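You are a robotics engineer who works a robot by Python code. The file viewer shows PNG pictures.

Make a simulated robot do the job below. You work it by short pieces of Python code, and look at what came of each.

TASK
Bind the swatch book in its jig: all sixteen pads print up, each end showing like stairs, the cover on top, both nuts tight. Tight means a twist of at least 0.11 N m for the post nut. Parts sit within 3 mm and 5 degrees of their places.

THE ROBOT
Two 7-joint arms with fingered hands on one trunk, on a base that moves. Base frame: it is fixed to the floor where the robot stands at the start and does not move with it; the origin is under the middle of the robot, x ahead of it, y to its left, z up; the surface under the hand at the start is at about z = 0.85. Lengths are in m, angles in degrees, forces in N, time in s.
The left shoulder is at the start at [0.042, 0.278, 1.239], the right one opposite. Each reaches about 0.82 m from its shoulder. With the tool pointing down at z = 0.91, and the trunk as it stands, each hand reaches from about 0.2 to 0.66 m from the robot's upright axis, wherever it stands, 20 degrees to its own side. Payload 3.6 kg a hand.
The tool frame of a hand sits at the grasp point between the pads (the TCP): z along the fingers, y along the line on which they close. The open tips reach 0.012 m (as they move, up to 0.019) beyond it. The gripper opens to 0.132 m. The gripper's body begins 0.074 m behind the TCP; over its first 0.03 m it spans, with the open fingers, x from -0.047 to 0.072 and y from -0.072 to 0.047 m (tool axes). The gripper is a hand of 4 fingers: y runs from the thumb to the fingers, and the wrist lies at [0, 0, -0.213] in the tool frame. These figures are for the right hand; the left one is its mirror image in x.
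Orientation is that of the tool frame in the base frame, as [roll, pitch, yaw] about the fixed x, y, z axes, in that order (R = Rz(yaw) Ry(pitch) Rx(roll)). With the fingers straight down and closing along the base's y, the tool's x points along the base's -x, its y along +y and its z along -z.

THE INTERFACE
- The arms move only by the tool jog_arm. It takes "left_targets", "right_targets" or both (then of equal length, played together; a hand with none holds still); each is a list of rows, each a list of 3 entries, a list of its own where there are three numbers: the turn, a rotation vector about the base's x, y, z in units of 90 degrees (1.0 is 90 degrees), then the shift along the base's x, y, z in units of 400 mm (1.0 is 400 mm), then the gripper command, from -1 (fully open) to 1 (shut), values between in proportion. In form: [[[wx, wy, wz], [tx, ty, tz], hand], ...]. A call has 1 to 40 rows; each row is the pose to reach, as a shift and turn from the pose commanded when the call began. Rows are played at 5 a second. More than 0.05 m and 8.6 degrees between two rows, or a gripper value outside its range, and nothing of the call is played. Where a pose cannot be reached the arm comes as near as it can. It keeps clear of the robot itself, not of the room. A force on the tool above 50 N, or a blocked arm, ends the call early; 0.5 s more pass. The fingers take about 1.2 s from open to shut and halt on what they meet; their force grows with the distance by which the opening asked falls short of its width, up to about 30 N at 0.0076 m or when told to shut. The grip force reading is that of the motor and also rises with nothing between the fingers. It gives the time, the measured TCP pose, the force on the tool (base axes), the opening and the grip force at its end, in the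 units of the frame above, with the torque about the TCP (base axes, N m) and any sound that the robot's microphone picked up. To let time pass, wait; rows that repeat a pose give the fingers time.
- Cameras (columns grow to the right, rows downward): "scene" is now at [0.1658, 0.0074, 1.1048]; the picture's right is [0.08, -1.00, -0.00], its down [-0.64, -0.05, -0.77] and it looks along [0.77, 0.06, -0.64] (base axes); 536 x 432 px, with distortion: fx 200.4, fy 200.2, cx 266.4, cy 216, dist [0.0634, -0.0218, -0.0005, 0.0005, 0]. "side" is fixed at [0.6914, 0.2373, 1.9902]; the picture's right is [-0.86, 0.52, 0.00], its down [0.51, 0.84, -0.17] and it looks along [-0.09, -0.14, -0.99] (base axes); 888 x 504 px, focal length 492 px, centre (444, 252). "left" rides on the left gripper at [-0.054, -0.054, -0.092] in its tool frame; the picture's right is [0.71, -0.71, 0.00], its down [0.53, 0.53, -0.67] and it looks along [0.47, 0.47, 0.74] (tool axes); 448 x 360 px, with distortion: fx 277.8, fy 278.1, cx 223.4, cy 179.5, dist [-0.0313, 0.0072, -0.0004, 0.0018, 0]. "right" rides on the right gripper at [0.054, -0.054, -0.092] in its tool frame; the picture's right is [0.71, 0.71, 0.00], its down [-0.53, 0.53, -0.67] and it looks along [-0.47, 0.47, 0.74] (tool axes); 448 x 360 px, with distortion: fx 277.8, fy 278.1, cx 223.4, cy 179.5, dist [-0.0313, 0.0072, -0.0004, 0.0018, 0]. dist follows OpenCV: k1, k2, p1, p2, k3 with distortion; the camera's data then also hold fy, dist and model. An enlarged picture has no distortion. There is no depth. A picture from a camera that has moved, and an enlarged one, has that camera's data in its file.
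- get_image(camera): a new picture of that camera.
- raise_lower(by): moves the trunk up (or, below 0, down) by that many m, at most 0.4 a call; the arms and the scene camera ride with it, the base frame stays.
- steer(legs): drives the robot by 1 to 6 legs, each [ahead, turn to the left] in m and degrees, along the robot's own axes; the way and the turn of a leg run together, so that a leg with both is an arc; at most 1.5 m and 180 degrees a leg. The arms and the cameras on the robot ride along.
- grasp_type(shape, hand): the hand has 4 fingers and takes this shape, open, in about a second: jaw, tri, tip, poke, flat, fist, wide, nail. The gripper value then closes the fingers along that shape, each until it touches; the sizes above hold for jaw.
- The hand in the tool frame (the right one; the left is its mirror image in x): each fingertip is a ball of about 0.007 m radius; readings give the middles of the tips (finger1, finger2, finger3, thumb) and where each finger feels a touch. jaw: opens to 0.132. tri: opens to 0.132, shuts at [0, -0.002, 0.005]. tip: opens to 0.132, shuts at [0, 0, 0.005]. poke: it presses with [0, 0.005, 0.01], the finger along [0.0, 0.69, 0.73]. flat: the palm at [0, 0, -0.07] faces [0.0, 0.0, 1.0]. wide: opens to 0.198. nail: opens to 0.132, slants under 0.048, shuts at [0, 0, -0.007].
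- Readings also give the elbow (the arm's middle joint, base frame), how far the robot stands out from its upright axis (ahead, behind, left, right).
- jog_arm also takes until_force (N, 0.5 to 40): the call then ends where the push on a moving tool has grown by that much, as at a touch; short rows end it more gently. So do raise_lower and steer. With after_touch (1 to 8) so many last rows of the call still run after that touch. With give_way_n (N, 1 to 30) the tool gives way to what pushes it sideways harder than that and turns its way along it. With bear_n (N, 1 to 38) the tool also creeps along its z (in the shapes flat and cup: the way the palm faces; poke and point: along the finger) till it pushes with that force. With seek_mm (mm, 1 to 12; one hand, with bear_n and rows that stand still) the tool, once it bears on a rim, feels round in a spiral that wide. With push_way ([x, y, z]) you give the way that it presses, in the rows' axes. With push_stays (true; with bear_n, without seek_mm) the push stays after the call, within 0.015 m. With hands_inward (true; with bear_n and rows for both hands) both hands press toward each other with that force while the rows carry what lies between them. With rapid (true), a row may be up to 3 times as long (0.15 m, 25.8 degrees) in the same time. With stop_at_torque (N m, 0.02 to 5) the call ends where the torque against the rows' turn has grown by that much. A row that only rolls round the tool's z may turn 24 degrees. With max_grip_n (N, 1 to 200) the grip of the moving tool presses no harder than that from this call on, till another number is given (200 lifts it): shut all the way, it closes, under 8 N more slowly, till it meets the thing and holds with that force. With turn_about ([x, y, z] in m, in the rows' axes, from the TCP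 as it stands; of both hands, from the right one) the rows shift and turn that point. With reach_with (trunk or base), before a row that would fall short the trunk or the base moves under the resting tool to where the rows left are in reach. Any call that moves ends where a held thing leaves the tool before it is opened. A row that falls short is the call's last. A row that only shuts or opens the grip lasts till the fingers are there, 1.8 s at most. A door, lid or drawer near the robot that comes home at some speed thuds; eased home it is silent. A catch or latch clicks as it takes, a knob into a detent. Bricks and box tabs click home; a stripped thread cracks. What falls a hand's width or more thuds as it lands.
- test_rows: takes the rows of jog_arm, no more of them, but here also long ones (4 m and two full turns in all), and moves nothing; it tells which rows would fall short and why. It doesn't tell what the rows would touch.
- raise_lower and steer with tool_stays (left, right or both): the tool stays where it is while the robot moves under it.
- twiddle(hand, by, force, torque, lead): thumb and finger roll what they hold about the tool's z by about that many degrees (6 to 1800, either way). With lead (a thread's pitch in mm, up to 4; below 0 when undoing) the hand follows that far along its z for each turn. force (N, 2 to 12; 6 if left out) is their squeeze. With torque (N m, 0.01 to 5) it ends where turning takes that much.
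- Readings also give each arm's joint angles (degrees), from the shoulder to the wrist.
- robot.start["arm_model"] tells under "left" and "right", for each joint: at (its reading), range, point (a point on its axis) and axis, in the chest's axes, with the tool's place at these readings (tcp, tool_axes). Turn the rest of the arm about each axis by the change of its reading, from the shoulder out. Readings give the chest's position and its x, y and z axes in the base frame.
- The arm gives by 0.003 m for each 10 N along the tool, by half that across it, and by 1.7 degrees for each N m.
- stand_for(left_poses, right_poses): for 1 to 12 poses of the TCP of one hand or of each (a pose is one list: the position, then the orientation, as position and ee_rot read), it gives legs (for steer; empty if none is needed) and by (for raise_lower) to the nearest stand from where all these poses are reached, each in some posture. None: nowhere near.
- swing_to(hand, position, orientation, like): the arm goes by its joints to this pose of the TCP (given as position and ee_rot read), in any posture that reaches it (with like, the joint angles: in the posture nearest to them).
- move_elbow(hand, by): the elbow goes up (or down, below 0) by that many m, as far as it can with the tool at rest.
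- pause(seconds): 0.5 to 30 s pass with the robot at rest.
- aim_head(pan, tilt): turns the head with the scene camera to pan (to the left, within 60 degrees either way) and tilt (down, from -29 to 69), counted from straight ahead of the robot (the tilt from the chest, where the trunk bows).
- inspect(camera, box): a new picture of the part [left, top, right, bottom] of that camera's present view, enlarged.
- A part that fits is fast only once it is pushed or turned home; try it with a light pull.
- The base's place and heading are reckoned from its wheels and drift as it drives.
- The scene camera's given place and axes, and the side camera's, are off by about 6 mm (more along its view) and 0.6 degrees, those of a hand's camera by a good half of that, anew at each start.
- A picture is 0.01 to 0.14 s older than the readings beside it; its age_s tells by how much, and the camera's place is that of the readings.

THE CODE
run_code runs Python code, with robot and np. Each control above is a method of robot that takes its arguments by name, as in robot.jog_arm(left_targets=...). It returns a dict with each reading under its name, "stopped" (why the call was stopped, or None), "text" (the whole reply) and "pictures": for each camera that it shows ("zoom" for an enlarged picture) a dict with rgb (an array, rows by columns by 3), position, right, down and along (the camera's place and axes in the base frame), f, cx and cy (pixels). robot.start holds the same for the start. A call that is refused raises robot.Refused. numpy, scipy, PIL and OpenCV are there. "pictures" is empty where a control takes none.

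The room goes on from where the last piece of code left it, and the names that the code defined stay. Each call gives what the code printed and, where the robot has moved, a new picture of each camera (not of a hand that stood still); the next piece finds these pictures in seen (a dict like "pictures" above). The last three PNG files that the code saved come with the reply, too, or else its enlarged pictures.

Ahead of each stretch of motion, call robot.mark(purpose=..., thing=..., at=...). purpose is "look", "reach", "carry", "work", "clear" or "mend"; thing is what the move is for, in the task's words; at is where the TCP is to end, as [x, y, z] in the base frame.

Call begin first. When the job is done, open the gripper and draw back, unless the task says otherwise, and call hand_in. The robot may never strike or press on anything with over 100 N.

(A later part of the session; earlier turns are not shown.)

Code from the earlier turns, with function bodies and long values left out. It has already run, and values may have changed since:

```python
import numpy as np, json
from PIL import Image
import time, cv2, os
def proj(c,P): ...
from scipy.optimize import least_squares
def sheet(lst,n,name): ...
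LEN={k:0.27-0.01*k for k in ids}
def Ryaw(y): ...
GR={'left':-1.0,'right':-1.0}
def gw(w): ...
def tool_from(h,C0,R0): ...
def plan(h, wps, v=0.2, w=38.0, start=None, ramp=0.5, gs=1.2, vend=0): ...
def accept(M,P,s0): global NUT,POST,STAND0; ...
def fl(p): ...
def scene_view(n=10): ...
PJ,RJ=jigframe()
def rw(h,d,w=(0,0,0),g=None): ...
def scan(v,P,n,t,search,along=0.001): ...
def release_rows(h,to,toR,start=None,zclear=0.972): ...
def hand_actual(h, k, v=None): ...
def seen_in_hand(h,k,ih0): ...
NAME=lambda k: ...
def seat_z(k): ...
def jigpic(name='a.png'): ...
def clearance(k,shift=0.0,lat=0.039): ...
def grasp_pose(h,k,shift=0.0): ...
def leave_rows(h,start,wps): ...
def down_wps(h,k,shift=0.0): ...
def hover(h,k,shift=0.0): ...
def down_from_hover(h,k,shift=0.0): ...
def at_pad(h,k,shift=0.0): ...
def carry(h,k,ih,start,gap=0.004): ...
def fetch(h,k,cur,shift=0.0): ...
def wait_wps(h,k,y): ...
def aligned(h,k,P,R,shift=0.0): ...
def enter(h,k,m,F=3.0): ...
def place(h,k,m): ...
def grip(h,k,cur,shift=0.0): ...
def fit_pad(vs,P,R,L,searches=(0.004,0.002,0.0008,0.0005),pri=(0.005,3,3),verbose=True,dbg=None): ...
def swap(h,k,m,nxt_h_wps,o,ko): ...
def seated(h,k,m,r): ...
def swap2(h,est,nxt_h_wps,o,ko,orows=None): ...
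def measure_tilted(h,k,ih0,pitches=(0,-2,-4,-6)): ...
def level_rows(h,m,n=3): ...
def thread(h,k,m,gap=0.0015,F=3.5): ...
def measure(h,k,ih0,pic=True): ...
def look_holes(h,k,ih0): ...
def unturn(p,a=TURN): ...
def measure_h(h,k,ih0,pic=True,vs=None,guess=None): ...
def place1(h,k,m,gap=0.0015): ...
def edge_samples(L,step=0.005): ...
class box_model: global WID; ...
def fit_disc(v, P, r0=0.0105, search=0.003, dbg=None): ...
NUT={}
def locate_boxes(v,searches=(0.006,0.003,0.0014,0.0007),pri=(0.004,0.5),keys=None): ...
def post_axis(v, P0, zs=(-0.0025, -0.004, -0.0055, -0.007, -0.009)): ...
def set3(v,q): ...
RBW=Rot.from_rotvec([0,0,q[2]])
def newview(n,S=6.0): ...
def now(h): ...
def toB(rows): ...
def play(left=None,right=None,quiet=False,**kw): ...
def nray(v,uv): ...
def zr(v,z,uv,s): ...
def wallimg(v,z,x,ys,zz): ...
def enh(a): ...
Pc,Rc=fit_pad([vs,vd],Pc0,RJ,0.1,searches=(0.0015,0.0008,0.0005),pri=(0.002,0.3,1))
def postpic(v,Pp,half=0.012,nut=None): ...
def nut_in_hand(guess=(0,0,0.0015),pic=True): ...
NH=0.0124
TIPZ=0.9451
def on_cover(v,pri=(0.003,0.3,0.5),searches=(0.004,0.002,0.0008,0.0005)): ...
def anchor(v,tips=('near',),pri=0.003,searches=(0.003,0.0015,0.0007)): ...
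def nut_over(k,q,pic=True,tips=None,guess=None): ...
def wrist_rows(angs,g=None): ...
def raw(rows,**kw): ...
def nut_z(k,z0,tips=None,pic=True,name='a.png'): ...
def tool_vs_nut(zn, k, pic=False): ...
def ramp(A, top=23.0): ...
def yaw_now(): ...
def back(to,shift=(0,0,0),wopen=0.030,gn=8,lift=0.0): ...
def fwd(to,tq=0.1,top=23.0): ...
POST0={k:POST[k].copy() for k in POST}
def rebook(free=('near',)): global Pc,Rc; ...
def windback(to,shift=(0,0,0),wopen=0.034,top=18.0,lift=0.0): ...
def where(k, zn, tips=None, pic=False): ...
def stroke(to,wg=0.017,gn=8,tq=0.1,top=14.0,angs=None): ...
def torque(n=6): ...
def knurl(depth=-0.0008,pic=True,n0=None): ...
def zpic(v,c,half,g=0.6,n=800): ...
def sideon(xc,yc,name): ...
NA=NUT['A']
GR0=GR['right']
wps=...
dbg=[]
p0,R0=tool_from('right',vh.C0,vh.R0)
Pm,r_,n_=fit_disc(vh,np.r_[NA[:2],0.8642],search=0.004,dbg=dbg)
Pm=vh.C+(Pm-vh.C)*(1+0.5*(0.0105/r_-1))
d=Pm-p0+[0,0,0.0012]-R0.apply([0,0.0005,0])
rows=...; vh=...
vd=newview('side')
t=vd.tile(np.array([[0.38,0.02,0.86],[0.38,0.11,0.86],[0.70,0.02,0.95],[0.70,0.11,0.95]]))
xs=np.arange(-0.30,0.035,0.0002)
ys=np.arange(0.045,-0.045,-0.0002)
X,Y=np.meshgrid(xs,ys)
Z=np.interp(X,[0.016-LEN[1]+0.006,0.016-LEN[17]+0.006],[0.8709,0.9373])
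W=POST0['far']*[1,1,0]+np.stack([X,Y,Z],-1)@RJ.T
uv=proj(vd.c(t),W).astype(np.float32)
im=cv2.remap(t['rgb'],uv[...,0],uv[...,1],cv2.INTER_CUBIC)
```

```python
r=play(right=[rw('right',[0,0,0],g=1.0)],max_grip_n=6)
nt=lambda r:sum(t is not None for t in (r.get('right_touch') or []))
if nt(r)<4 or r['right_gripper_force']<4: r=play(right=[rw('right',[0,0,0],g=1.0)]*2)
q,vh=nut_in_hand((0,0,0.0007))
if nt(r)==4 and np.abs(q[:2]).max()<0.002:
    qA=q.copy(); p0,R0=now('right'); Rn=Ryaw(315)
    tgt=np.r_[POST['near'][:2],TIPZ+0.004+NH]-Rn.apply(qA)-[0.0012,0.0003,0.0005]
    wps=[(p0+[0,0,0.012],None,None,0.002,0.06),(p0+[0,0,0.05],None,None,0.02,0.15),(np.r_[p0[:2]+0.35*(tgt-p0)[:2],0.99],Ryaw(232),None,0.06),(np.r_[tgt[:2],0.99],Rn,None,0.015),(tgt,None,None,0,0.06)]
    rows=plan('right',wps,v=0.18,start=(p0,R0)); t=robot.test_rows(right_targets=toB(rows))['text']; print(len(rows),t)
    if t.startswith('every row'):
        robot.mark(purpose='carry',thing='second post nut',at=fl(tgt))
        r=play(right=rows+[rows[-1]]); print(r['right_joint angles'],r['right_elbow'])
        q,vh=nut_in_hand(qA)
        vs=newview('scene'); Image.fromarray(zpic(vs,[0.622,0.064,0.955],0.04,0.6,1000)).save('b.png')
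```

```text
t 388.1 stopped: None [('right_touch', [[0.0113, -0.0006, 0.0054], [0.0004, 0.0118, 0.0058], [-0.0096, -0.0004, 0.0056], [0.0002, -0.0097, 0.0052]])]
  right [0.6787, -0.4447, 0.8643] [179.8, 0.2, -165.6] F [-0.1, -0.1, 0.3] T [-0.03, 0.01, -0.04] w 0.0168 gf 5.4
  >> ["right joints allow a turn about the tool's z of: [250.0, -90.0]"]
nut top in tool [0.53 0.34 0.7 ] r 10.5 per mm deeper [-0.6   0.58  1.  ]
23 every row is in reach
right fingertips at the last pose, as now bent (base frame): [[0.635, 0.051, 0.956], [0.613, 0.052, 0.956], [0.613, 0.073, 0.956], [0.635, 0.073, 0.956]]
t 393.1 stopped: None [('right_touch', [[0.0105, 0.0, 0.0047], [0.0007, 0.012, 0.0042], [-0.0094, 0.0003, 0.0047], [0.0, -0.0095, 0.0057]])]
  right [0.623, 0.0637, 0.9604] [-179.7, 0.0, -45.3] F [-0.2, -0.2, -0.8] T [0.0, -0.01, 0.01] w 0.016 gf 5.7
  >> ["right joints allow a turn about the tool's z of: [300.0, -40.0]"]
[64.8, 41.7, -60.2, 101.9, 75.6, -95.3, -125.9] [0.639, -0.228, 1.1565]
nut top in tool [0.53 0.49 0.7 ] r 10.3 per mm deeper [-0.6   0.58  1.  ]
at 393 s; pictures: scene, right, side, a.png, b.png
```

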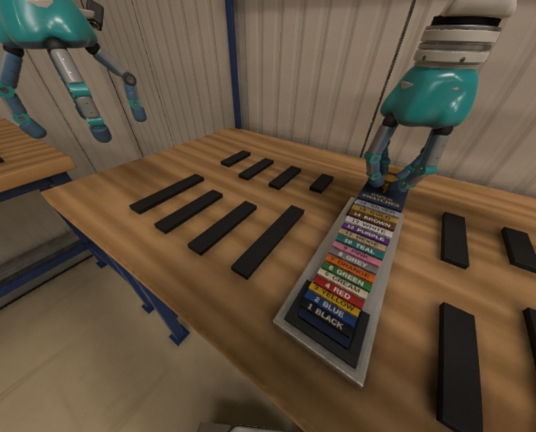

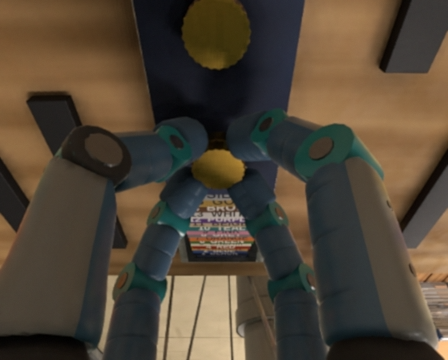

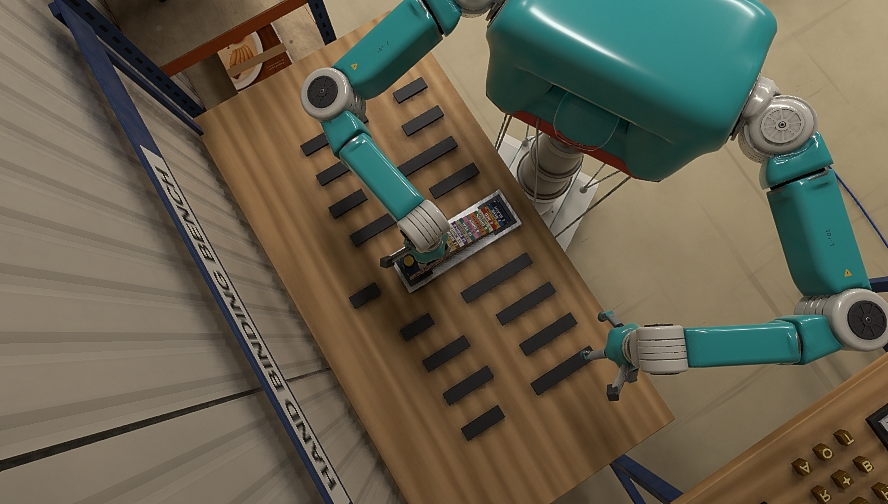

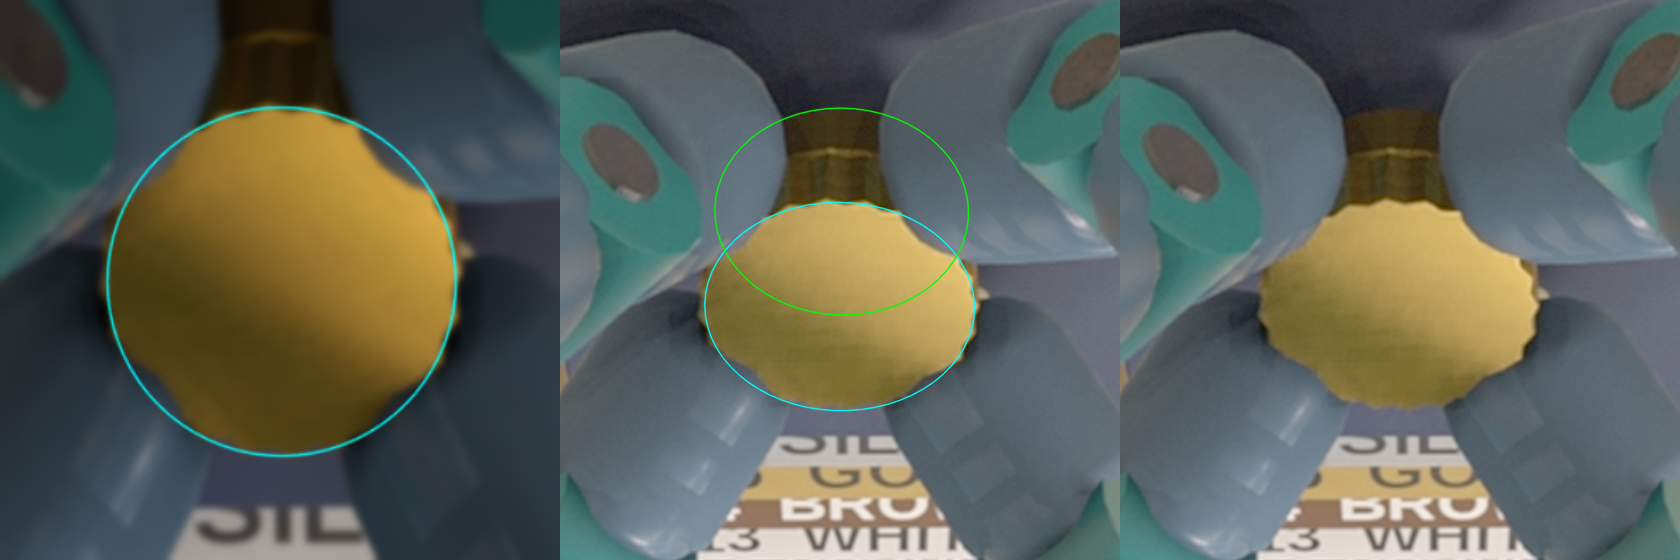

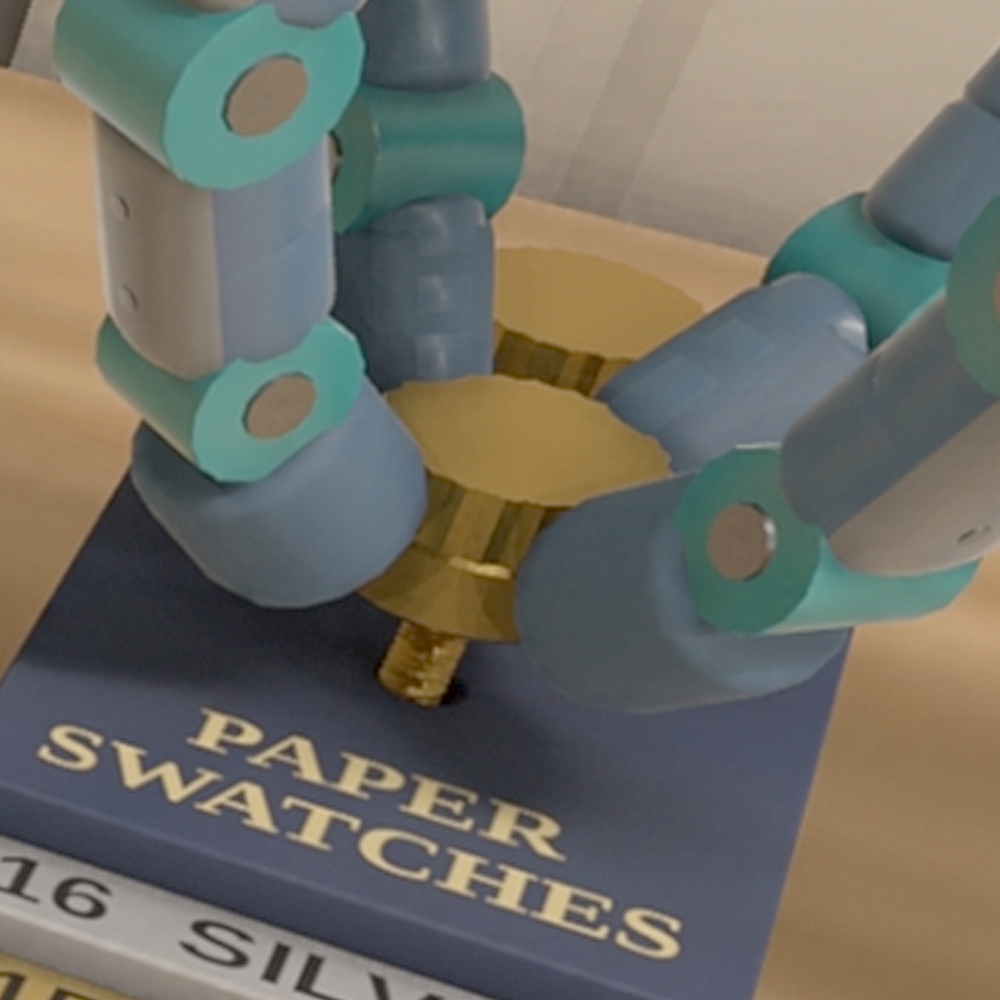

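```python
def anchor2(v,pri=0.003,searches=(0.003,0.0015,0.0007)):
    C_=v.C.copy(); D=np.r_[POST['far'][:2],0.95206]
    for s in searches:
        E=[]
        for m_,n in edge_samples(0.1,0.004):
            nw=Rc@n; Pw=Pc+Rc@m_
            if (v.C-Pw)@nw>0 and (v.name!='scene' or s>0.001): continue
            t=np.cross(Rc[:,2],nw); sc=scan(v,Pw,nw,t,s)
            if not sc or not sc[0]: continue
            gm=max(g for a,g in sc[0]); a=min([q for q in sc[0] if q[1]>0.4*gm],key=lambda q:abs(q[0])/s-0.7*q[1]/gm)[0]
            dd=Pw+a*nw-v.C; nn=np.cross(dd,t); E.append((Pw,nn/np.linalg.norm(nn)))
        T=[]; r_=0
        if v.name!='scene':
            Pw,r_,n_=fit_disc(v,D,search=s); T.append((D,(Pw-v.C)/np.linalg.norm(Pw-v.C)))
        f=lambda C:np.r_[[(P_-C)@nn/0.0001 for P_,nn in E],np.concatenate([np.tile(np.cross(P_-C,dd)/0.0001,10) for P_,dd in T]+[[]]),(C-C_)/pri]
        for fs in(10,3,1.5): v.C=least_squares(f,v.C,x_scale=0.001,loss='cauchy',f_scale=fs).x
    rr=f(v.C)[:len(E)]
    print('  ',v.name,'camera shifted',((v.C-C_)*1e3).round(2),'edges',int((abs(rr)<2).sum()),'/',len(E),'r',round(r_*1e3,1),[(np.cross(P_-v.C,dd)*1e3).round(2) for P_,dd in T])
    return v
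def nut2(q,pic=True,guess=None):
    k='near'; vs=anchor2(newview('scene'),0.0003,(0.0012,0.0007)); vh=newview('right',5)
    p0,R0=tool_from('right',vh.C0,vh.R0); C_=vh.C.copy(); Pn=p0+R0.apply(q)
    anchor2(vh); pt=p0+vh.C-C_; Pn=Pn+vh.C-C_; print('   by hand cam alone',(Pn*1e3).round(2))
    if guess is not None: Pn=guess
    for s in(0.002,0.001):
        dbg=[]; O=[(v,fit_disc(v,Pn,search=s,dbg=dbg)) for v in(vs,vh)]
        Pn=least_squares(lambda p:np.concatenate([(v.norm(p)[0]-o[2])*np.linalg.norm(p-v.C)*1e3 for v,o in O]),Pn,x_scale=0.001).x
    print('   res mm',[((v.norm(Pn)[0]-o[2])*np.linalg.norm(Pn-v.C)*1e3).round(2) for v,o in O],'r',[round(o[1]*1e3,1) for v,o in O])
    print('   nut top',(Pn*1e3).round(2),'off post',((Pn-POST[k])[:2]*1e3).round(2),'bottom over tip',round((Pn[2]-NH-TIPZ)*1e3,2),'to go',round((Pn[2]-0.95206)*1e3,2),'nut-TCP',((Pn-pt)*1e3).round(2),'TCP-post',((pt-POST[k])[:2]*1e3).round(2))
    if pic:
        L=[]
        for v in(vs,vh):
            im,pl,ci=postpic(v,Pn-[0,0,0.011],0.02); pl(Pn+0.0105*ci,(0,255,255)); pl(Pn-[0,0,NH]+0.0103*ci,(0,255,0))
            pl(np.r_[POST[k][:2],Pc[2]]+0.0025*ci,(255,0,255)); L.append(im)
        D=np.r_[POST['far'][:2],0.95206]
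        for v in(vh,vs):
            im,pl,ci=postpic(v,D,0.016); pl(D+0.0105*ci,(255,0,255)); L.append(im)
        sheet(L+[cv2.resize(d,(560,560)) for d in dbg],3,'a.png')
    return Pn,pt
Pn,pt=nut2(q)
```

```text
scene camera shifted [-0.44  0.02  0.46] edges 52 / 63 r 0.0 []
   right camera shifted [ 1.15 -0.41 -0.02] edges 32 / 37 r 10.6 [array([ 0.02, -0.02, -0.01])]
   by hand cam alone [623.15  64.3  960.8 ]
   res mm [array([0.04, 0.02]), array([-0.06,  0.  ])] r [np.float64(10.7), np.float64(10.3)]
   nut top [622.76  64.36 960.33] off post [-0.06  0.14] bottom over tip 2.83 to go 8.27 nut-TCP [-0.35 -0.65 -1.17] TCP-post [0.3  0.79]
at 393 s; pictures: a.png
```

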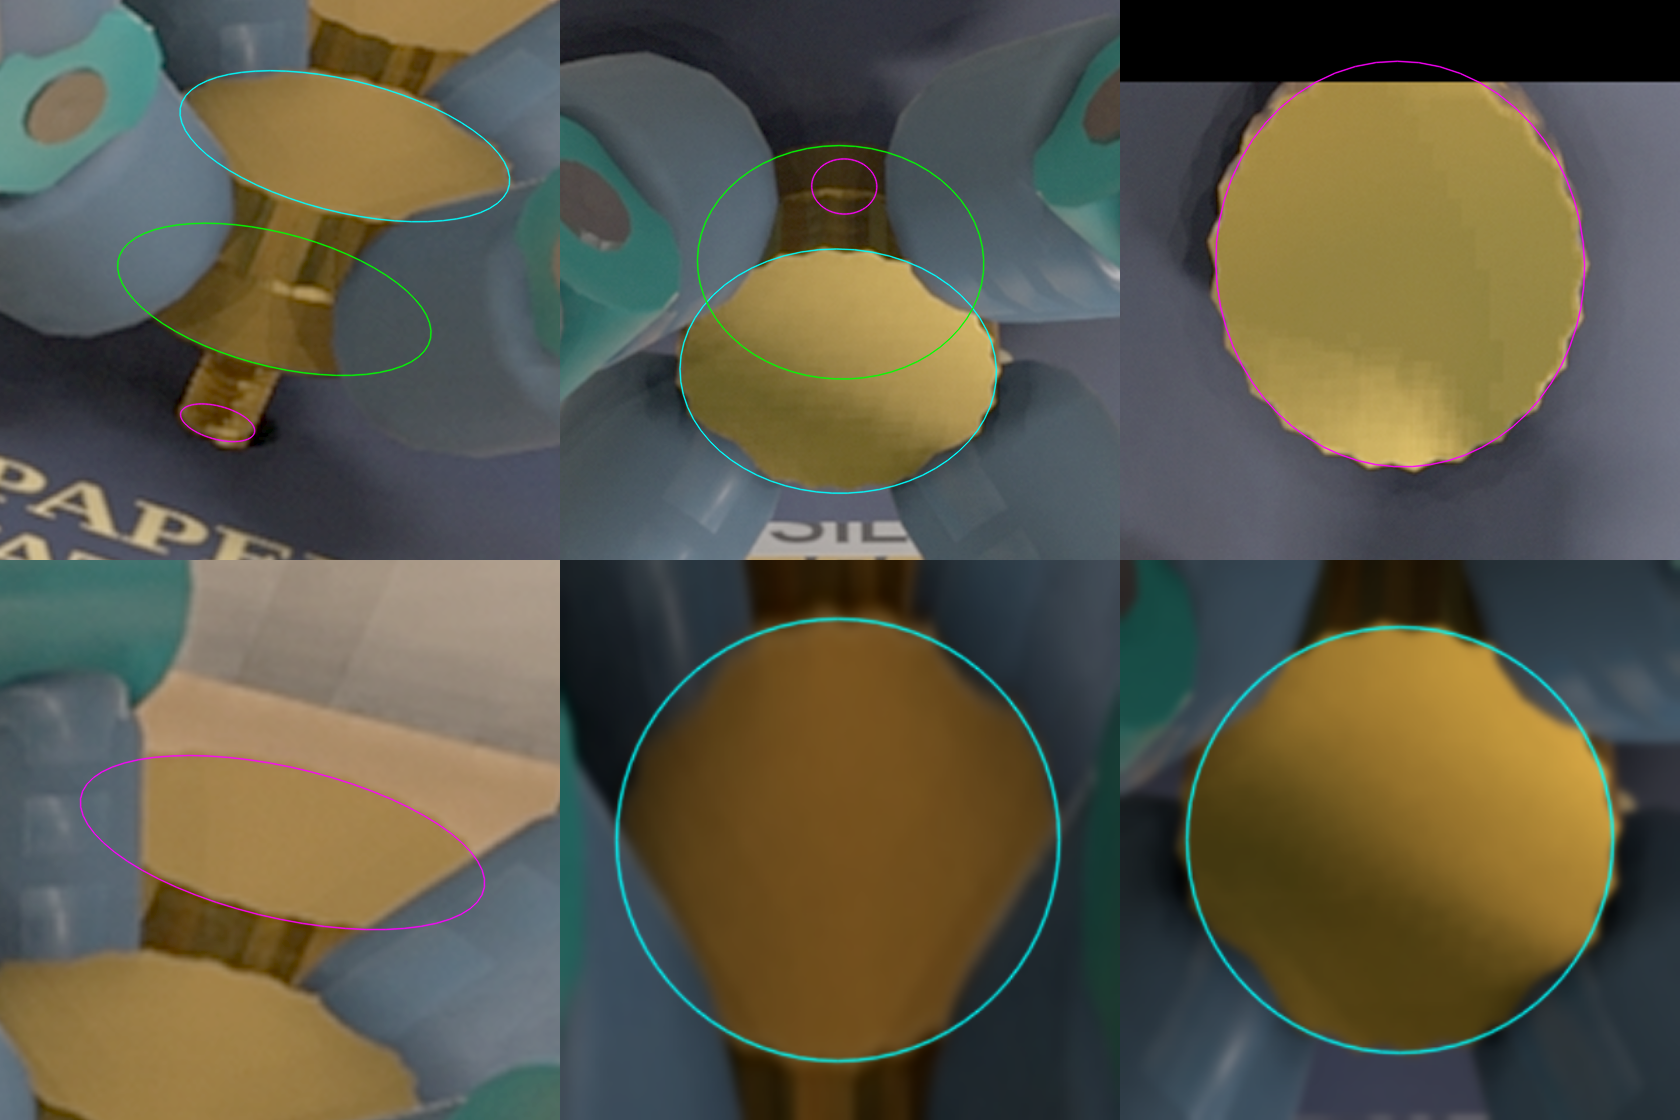

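```python
d=np.array([0.0,-0.0001,0])
zs=[0.001,0.0025]+list(np.arange(0.0035,0.0096,0.001))
robot.mark(purpose='carry',thing='second post nut',at=fl(np.r_[POST['near'][:2],0.955]))
r=play(right=[rw('right',d-[0,0,z]) for z in zs],until_force=2.5)
q,vh=nut_in_hand(qA,pic=False)
Pn,pt=nut2(q)
```

```text
t 394.9 stopped: stopped in row 6 (right hand): the force on the tool changed by as much as was asked; the commanded pose now lies on the row's line, as far along as the tool got [('right_touch', [[0.0117, 0.0003, 0.0048], [-0.0001, 0.0115, 0.0047], [-0.01, -0.0008, 0.0054], [-0.0004, -0.0097, 0.0057]])]
  right [0.6233, 0.0626, 0.9548] [-179.7, 0.0, -45.3] F [0.1, 0.4, -0.1] T [0.01, -0.01, -0.03] w 0.0162 gf 6.2
  >> ["right joints allow a turn about the tool's z of: [300.0, -40.0]", "stopped in row 6 (right hand): the force on the tool changed by as much as was asked; the commanded pose now lies on the row's line, as far along as the tool got"]
nut top in tool [0.6  0.56 0.7 ] r 10.4 per mm deeper [-0.6   0.58  1.  ]
   scene camera shifted [-0.3  -0.02  0.33] edges 48 / 59 r 0.0 []
   right camera shifted [1.83 0.93 0.65] edges 32 / 40 r 10.6 [array([ 0.02, -0.02, -0.01])]
   by hand cam alone [622.83  64.29 955.73]
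   res mm [array([0.04, 0.02]), array([-0.06,  0.  ])] r [np.float64(10.4), np.float64(10.4)]
   nut top [622.67  64.31 955.42] off post [-0.15  0.09] bottom over tip -2.08 to go 3.36 nut-TCP [-0.13 -0.79 -1.02] TCP-post [-0.02  0.88]
at 395 s; pictures: scene, right, side, a.png
```

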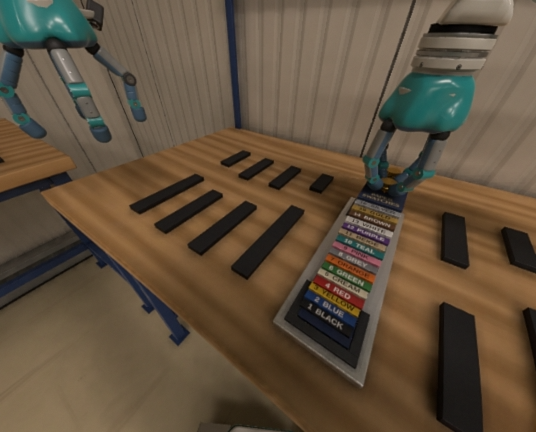

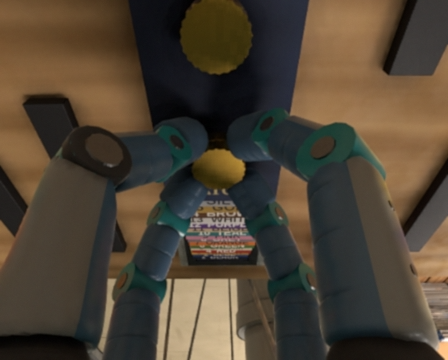

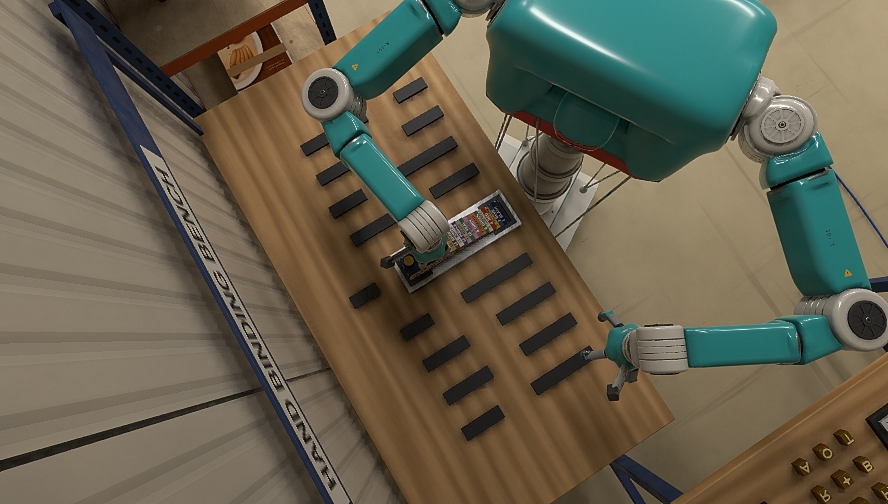

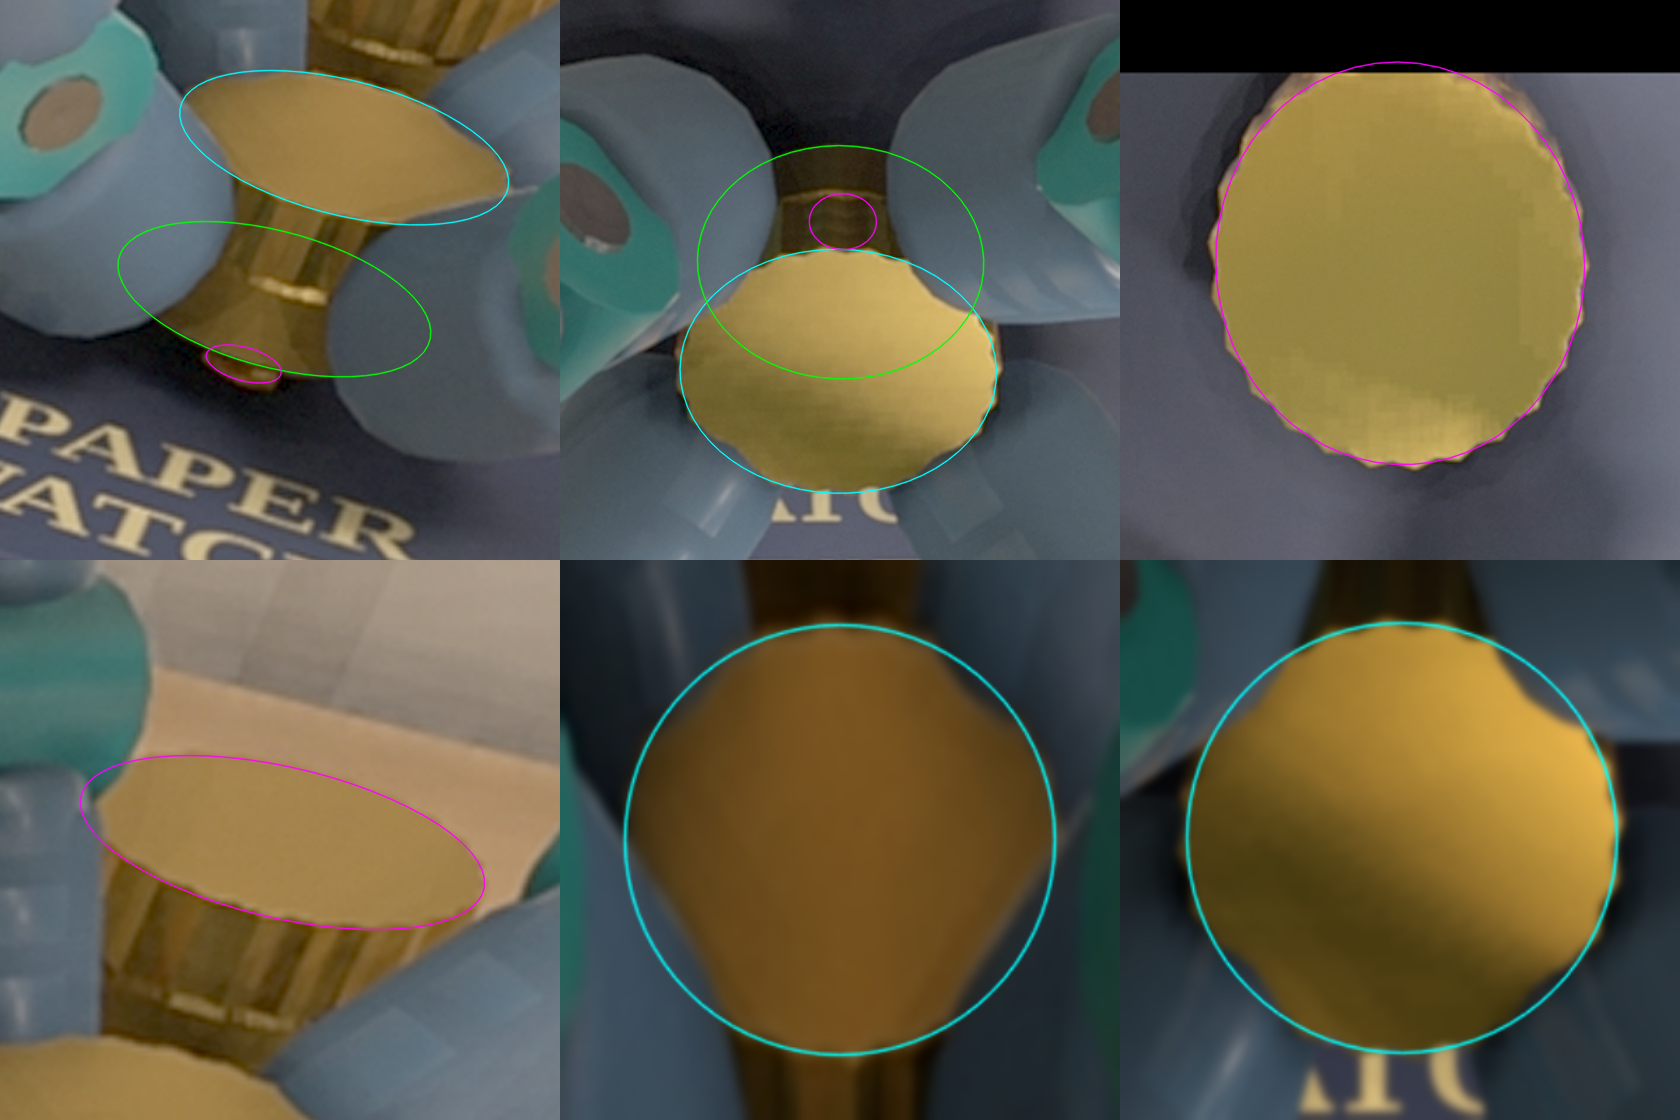

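```python
robot.mark(purpose='work',thing='second post nut',at=fl(np.r_[POST['near'][:2],0.953]))
y0=yaw_now(); rows=wrist_rows(ramp(y0-80,16.0))
try:
    r=raw(rows,bear_n=2,stop_at_torque=0.1,turn_about=[-0.0001,-0.0007,0.0])
except robot.Refused as e:
    print('refused',e); r=raw(wrist_rows(ramp(y0-80,8.4)),bear_n=2,stop_at_torque=0.1,turn_about=[-0.0001,-0.0007,0.0])
turned=y0-yaw_now(); print(turned,r['right_joint angles'],r['right_elbow'])
q,vh=nut_in_hand(qA)
vs=newview('scene'); vd=newview('side'); Px,Rx=fit_pad([vs,vd],Pc,Rc,0.1,searches=(0.003,0.0015,0.0008,0.0005),pri=(0.002,1,1))
Image.fromarray(zpic(vs,[0.622,0.064,0.955],0.04,0.6,1000)).save('b.png')
```

```text
t 398.5 stopped: None [('right_touch', [[0.0117, 0.0001, 0.0038], [0.0004, 0.0117, 0.0054], [-0.0098, 0.0002, 0.0053], [-0.0001, -0.0099, 0.0045]])]
  right [0.623, 0.0627, 0.9547] [179.5, -0.3, 79.9] F [-1.5, 0.2, 2.5] T [0.02, 0.02, 0.01] w 0.0176 gf 5.8
  >> ["right joints allow a turn about the tool's z of: [70.0, -280.0]"]
234.79999999999998 [48.0, 26.6, -35.6, 101.2, 54.6, -116.4, 98.3] [0.5886, -0.2019, 1.056]
nut top in tool [0.45 0.46 0.7 ] r 10.5 per mm deeper [-0.6   0.58  1.  ]
   scene edges 57 / 62 holes 0 / 0 med 0.31
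   side edges 51 / 51 holes 0 / 0 med 0.18
   pad [670.93  63.91 937.28] rpy [ 0.14 -0.1   0.36] sd [0.13 0.05 0.07] [0.13 0.04 0.06]
at 399 s; pictures: scene, right, side, a.png, b.png
```

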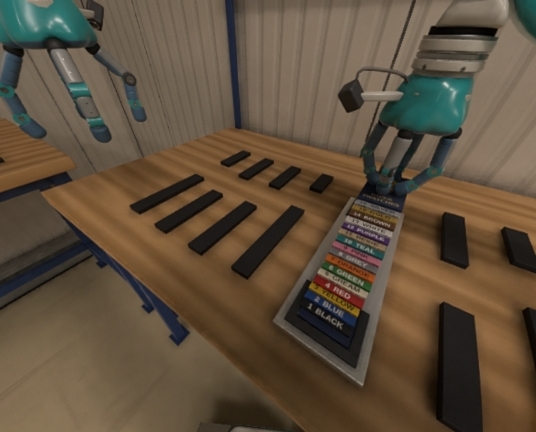

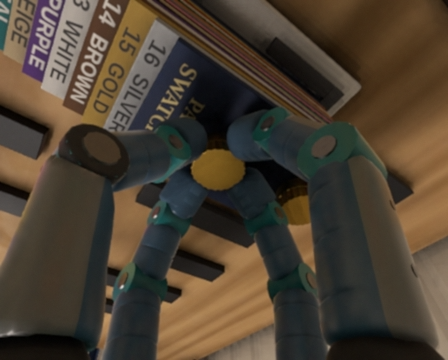

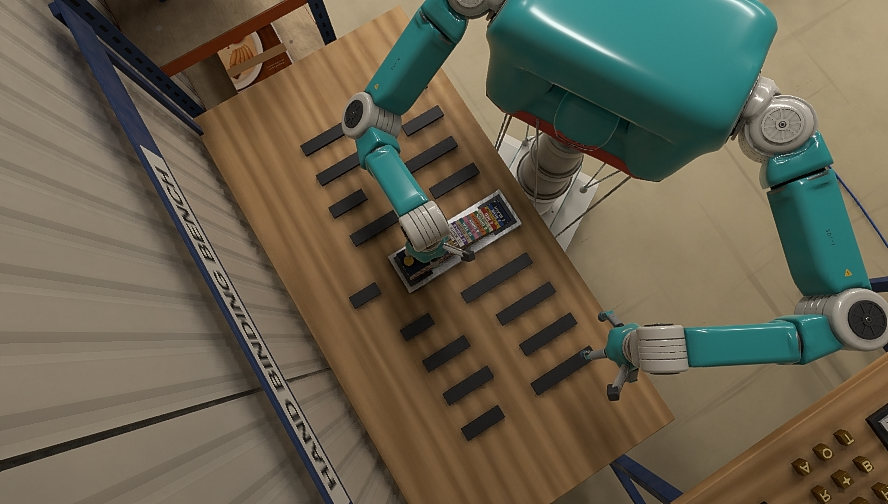

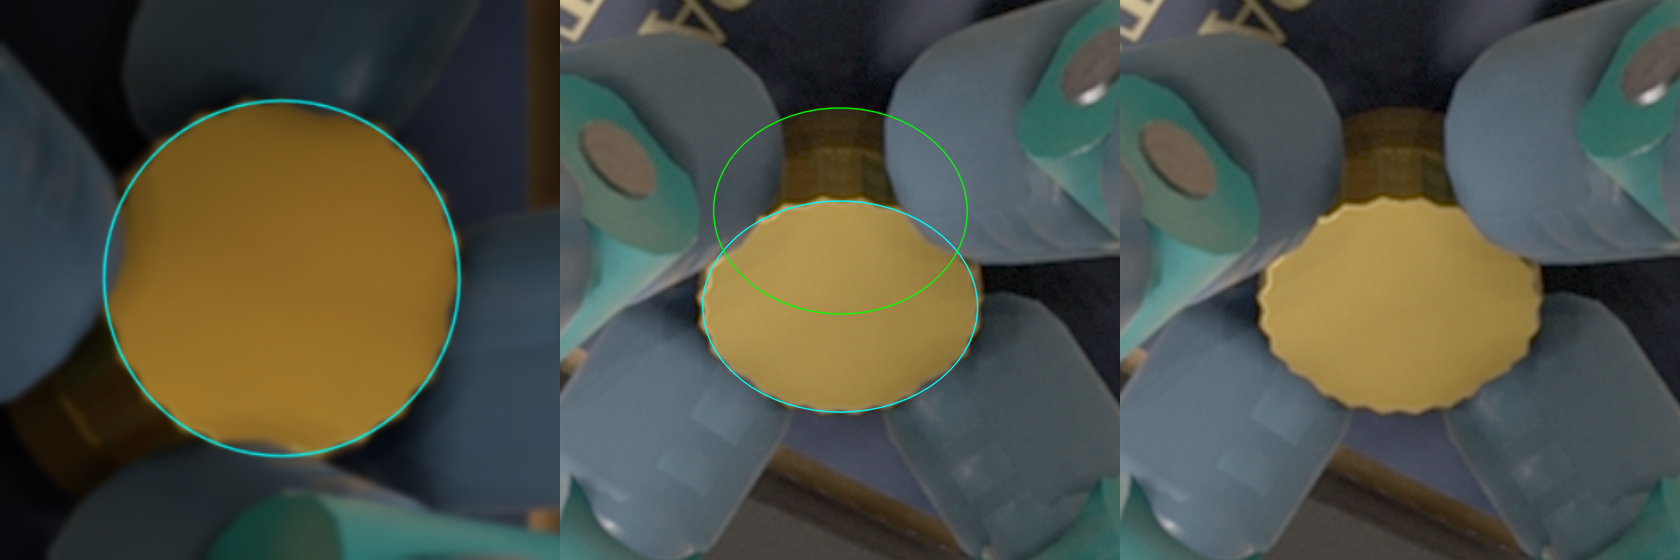

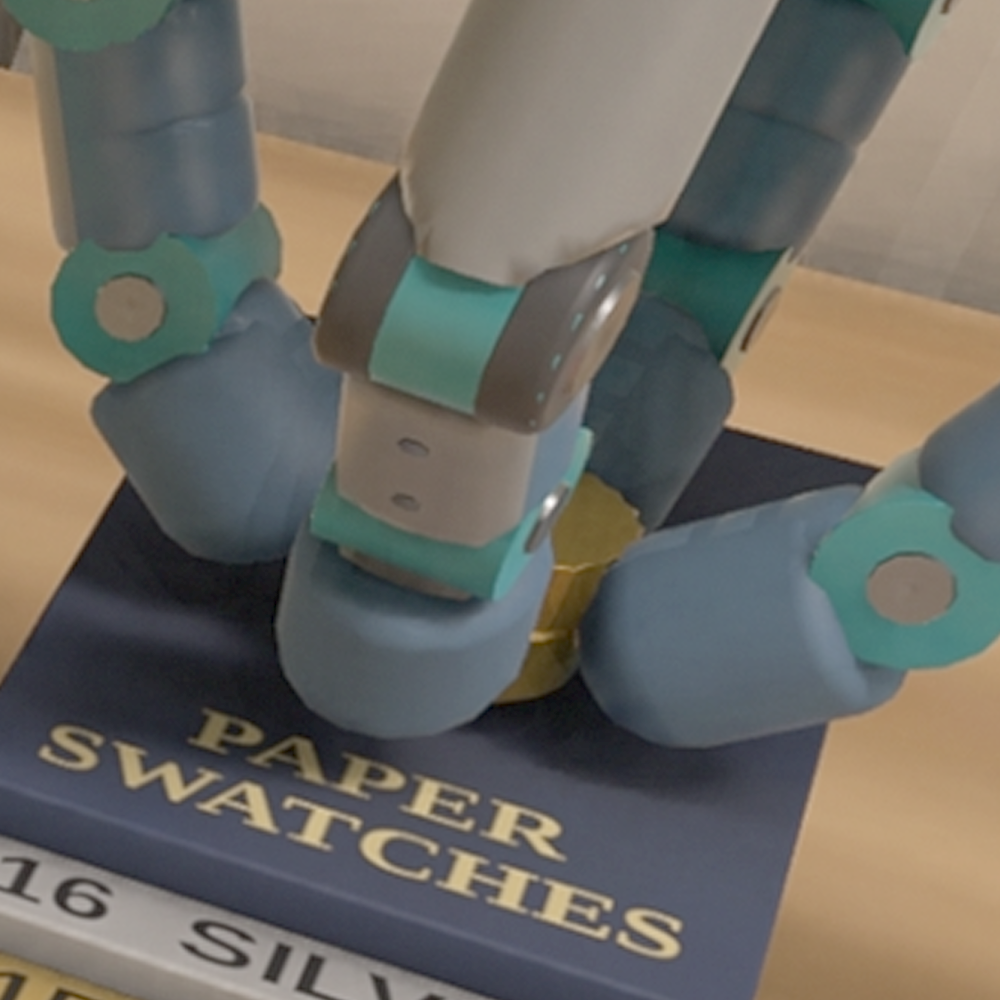

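```python
TURN=[turned]
r=raw(windback(315,(0,0.0004,0.0),wopen=0.028,top=20.0)); print(r['right_fingertips'])
q,vh=nut_in_hand((0,0,0.0),pic=False)
Pn,pt=nut2(q,guess=np.r_[POST['near'][:2],0.9547])
```

```text
t 402.6 stopped: None []
  right [0.6228, 0.0621, 0.9544] [-179.6, -0.2, -44.7] F [0.1, 0.1, -0.8] T [-0.04, -0.03, -0.02] w 0.0274 gf 0.0
  >> ["right joints allow a turn about the tool's z of: [300.0, -40.0]"]
[[0.0206, 0.0003, 0.0053], [-0.0011, 0.0202, 0.005], [-0.021, 0.0004, 0.0055], [0.0001, -0.0206, 0.0056]]
nut top in tool [-0.56 -0.43 -0.  ] r 10.5 per mm deeper [-0.62  0.57  1.  ]
   scene camera shifted [-0.04  0.05  0.15] edges 40 / 56 r 0.0 []
   right camera shifted [2.01 0.1  0.36] edges 28 / 40 r 10.6 [array([ 0.1 , -0.04, -0.03])]
   by hand cam alone [622.66  64.36 954.94]
   res mm [array([-0.04, -0.02]), array([0.06, 0.  ])] r [np.float64(10.5), np.float64(10.5)]
   nut top [622.64  64.3  954.85] off post [-0.18  0.07] bottom over tip -2.65 to go 2.79 nut-TCP [-0.11  0.63 -0.09] TCP-post [-0.06 -0.56]
at 403 s; pictures: scene, right, side, a.png
```

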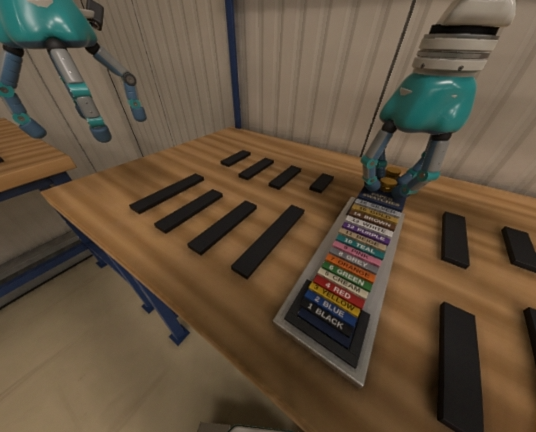

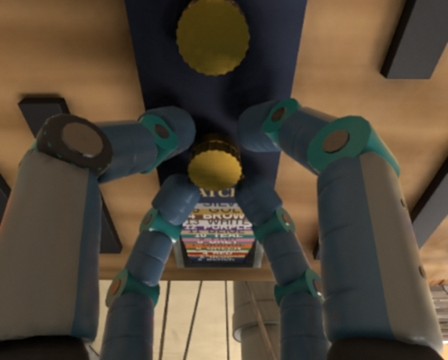

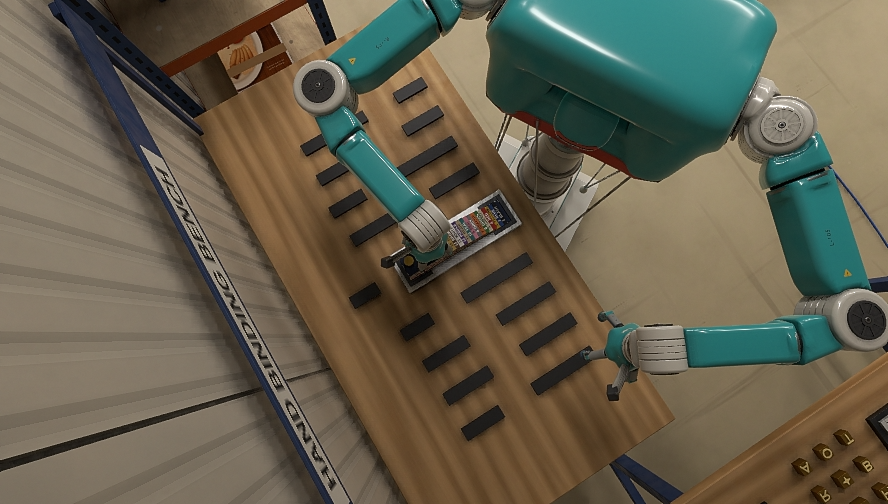

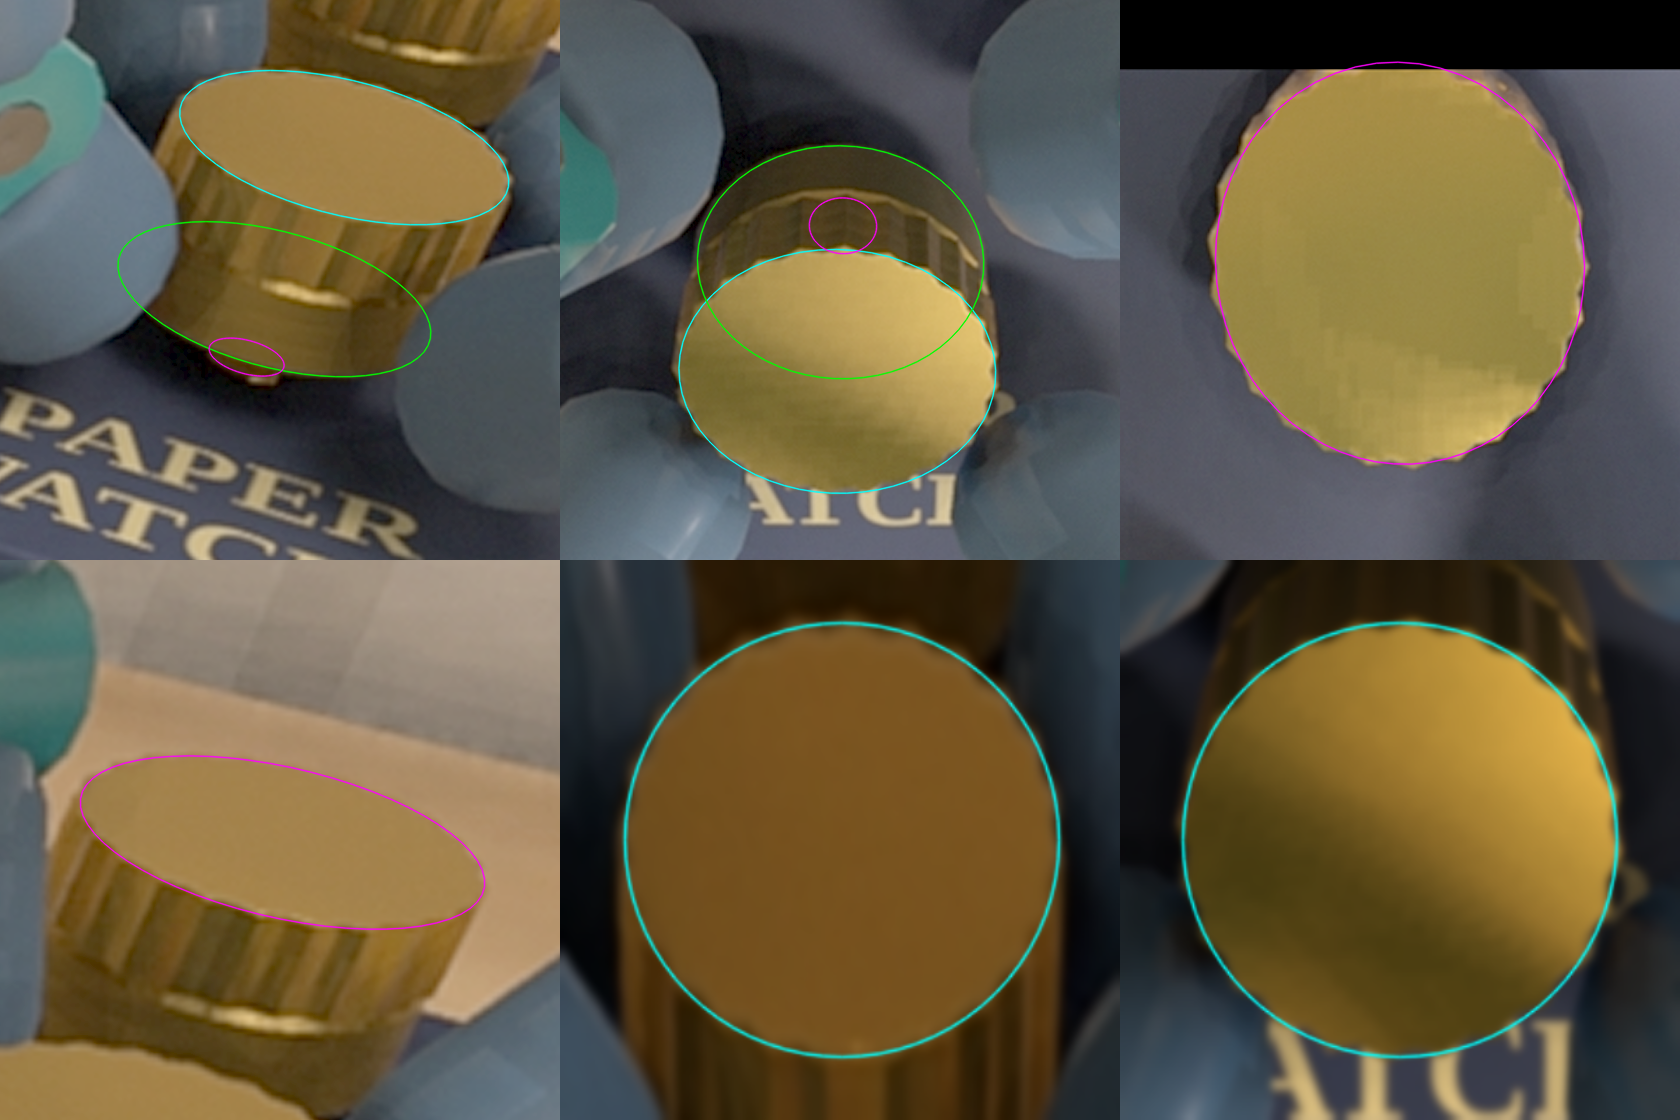

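```python
def stroke2(to,pre=None,gn=6,tq=0.09,top=16.0,angs=None):
    y0=yaw_now(); sh=[0.,0.,0.] if pre is None else list(map(float,RBW.inv().apply(pre)/0.4))
    rows=([[[0.,0.,0.],sh,GR['right']]] if pre is not None else [])+([[[0.,0.,0.],sh,1.0]] if GR['right']<0.99 else [])
    rows+=[[w[0],sh,1.0] for w in wrist_rows(ramp(y0-to,top) if angs is None else angs)]
    r=raw(rows,stop_at_torque=tq,max_grip_n=gn); TURN.append(y0-yaw_now()); print('   turned',round(TURN[-1],1),'in all',round(sum(TURN)))
    return r
zA=Pn[2]; pre=np.array([0,0.0007,0])
for i in range(2):
    r=stroke2(62,pre)
    if r['stopped'] or np.abs(r['right_force']).max()>4: break
    r=raw(windback(328,(0,0,-0.0005),wopen=0.028,top=20.0))
    if r['stopped']: break
    zA-=TURN[-1]/360*0.0008
    Pn,pt=nut2(np.zeros(3),guess=np.r_[POST['near'][:2],zA]); e=Pn-pt
    if abs(Pn[2]-zA)>0.0003 or np.abs(e).max()>0.002: break
    zA=Pn[2]; pre=np.r_[e[:2],0] if np.linalg.norm(e[:2])>0.0009 else None
```

```text
t 407.7 stopped: None [('right_touch', [[0.01, 0.0003, 0.0054], [-0.0005, 0.0109, 0.0043], [-0.0095, 0.0002, 0.0058], [-0.0002, -0.0103, 0.0046]])]
  right [0.6234, 0.0635, 0.9524] [-180.0, -0.1, 61.8] F [-2.3, 0.0, -0.9] T [0.01, 0.01, 0.06] w 0.0163 gf 5.6
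  >> ["right joints allow a turn about the tool's z of: [50.0, -300.0]"]
   turned 253.5 in all 488
t 412.3 stopped: None []
  right [0.6223, 0.0624, 0.9523] [179.9, -0.2, -31.6] F [0.9, -0.7, 0.6] T [-0.02, 0.01, 0.01] w 0.0266 gf 0.1
  >> ["right joints allow a turn about the tool's z of: [320.0, -30.0]"]
   scene camera shifted [-0.2  -0.26  0.22] edges 45 / 55 r 0.0 []
   right camera shifted [ 2.09  0.05 -0.48] edges 33 / 40 r 10.5 [array([ 0.11, -0.04, -0.02])]
   by hand cam alone [622.81  64.05 954.01]
   res mm [array([0.05, 0.01]), array([-0.06, -0.01])] r [np.float64(10.6), np.float64(10.5)]
   nut top [622.77  64.25 954.21] off post [-0.05  0.02] bottom over tip -3.29 to go 2.15 nut-TCP [-0.05  0.19  0.2 ] TCP-post [-0.01 -0.17]
t 417.1 stopped: None [('right_touch', [[0.0104, -0.0003, 0.0054], [0.0002, 0.0108, 0.0057], [-0.0105, 0.0002, 0.0047], [-0.0003, -0.011, 0.0048]])]
  right [0.6235, 0.063, 0.953] [-179.9, 0.3, 61.9] F [-0.1, 0.1, 0.9] T [0.01, 0.02, 0.05] w 0.0172 gf 5.4
  >> ["right joints allow a turn about the tool's z of: [50.0, -300.0]"]
   turned 266.5 in all 755
t 421.7 stopped: None []
  right [0.6233, 0.0633, 0.9524] [179.5, -0.2, -32.1] F [-0.2, -0.2, 0.7] T [0.01, 0.03, -0.03] w 0.0279 gf 0.1
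  >> ["right joints allow a turn about the tool's z of: [320.0, -30.0]"]
   scene camera shifted [-1.92 -0.35  0.64] edges 46 / 57 r 0.0 []
   right camera shifted [ 1.03  0.67 -0.69] edges 36 / 42 r 10.6 [array([ 0.1 , -0.04, -0.02])]
   by hand cam alone [622.58  64.47 954.21]
   res mm [array([0.05, 0.01]), array([-0.06, -0.01])] r [np.float64(10.6), np.float64(10.5)]
   nut top [622.4   64.23 953.34] off post [-0.42  0.01] bottom over tip -4.16 to go 1.28 nut-TCP [-0.18 -0.23 -0.87] TCP-post [-0.24  0.24]
at 422 s; pictures: scene, right, side, a.png
```

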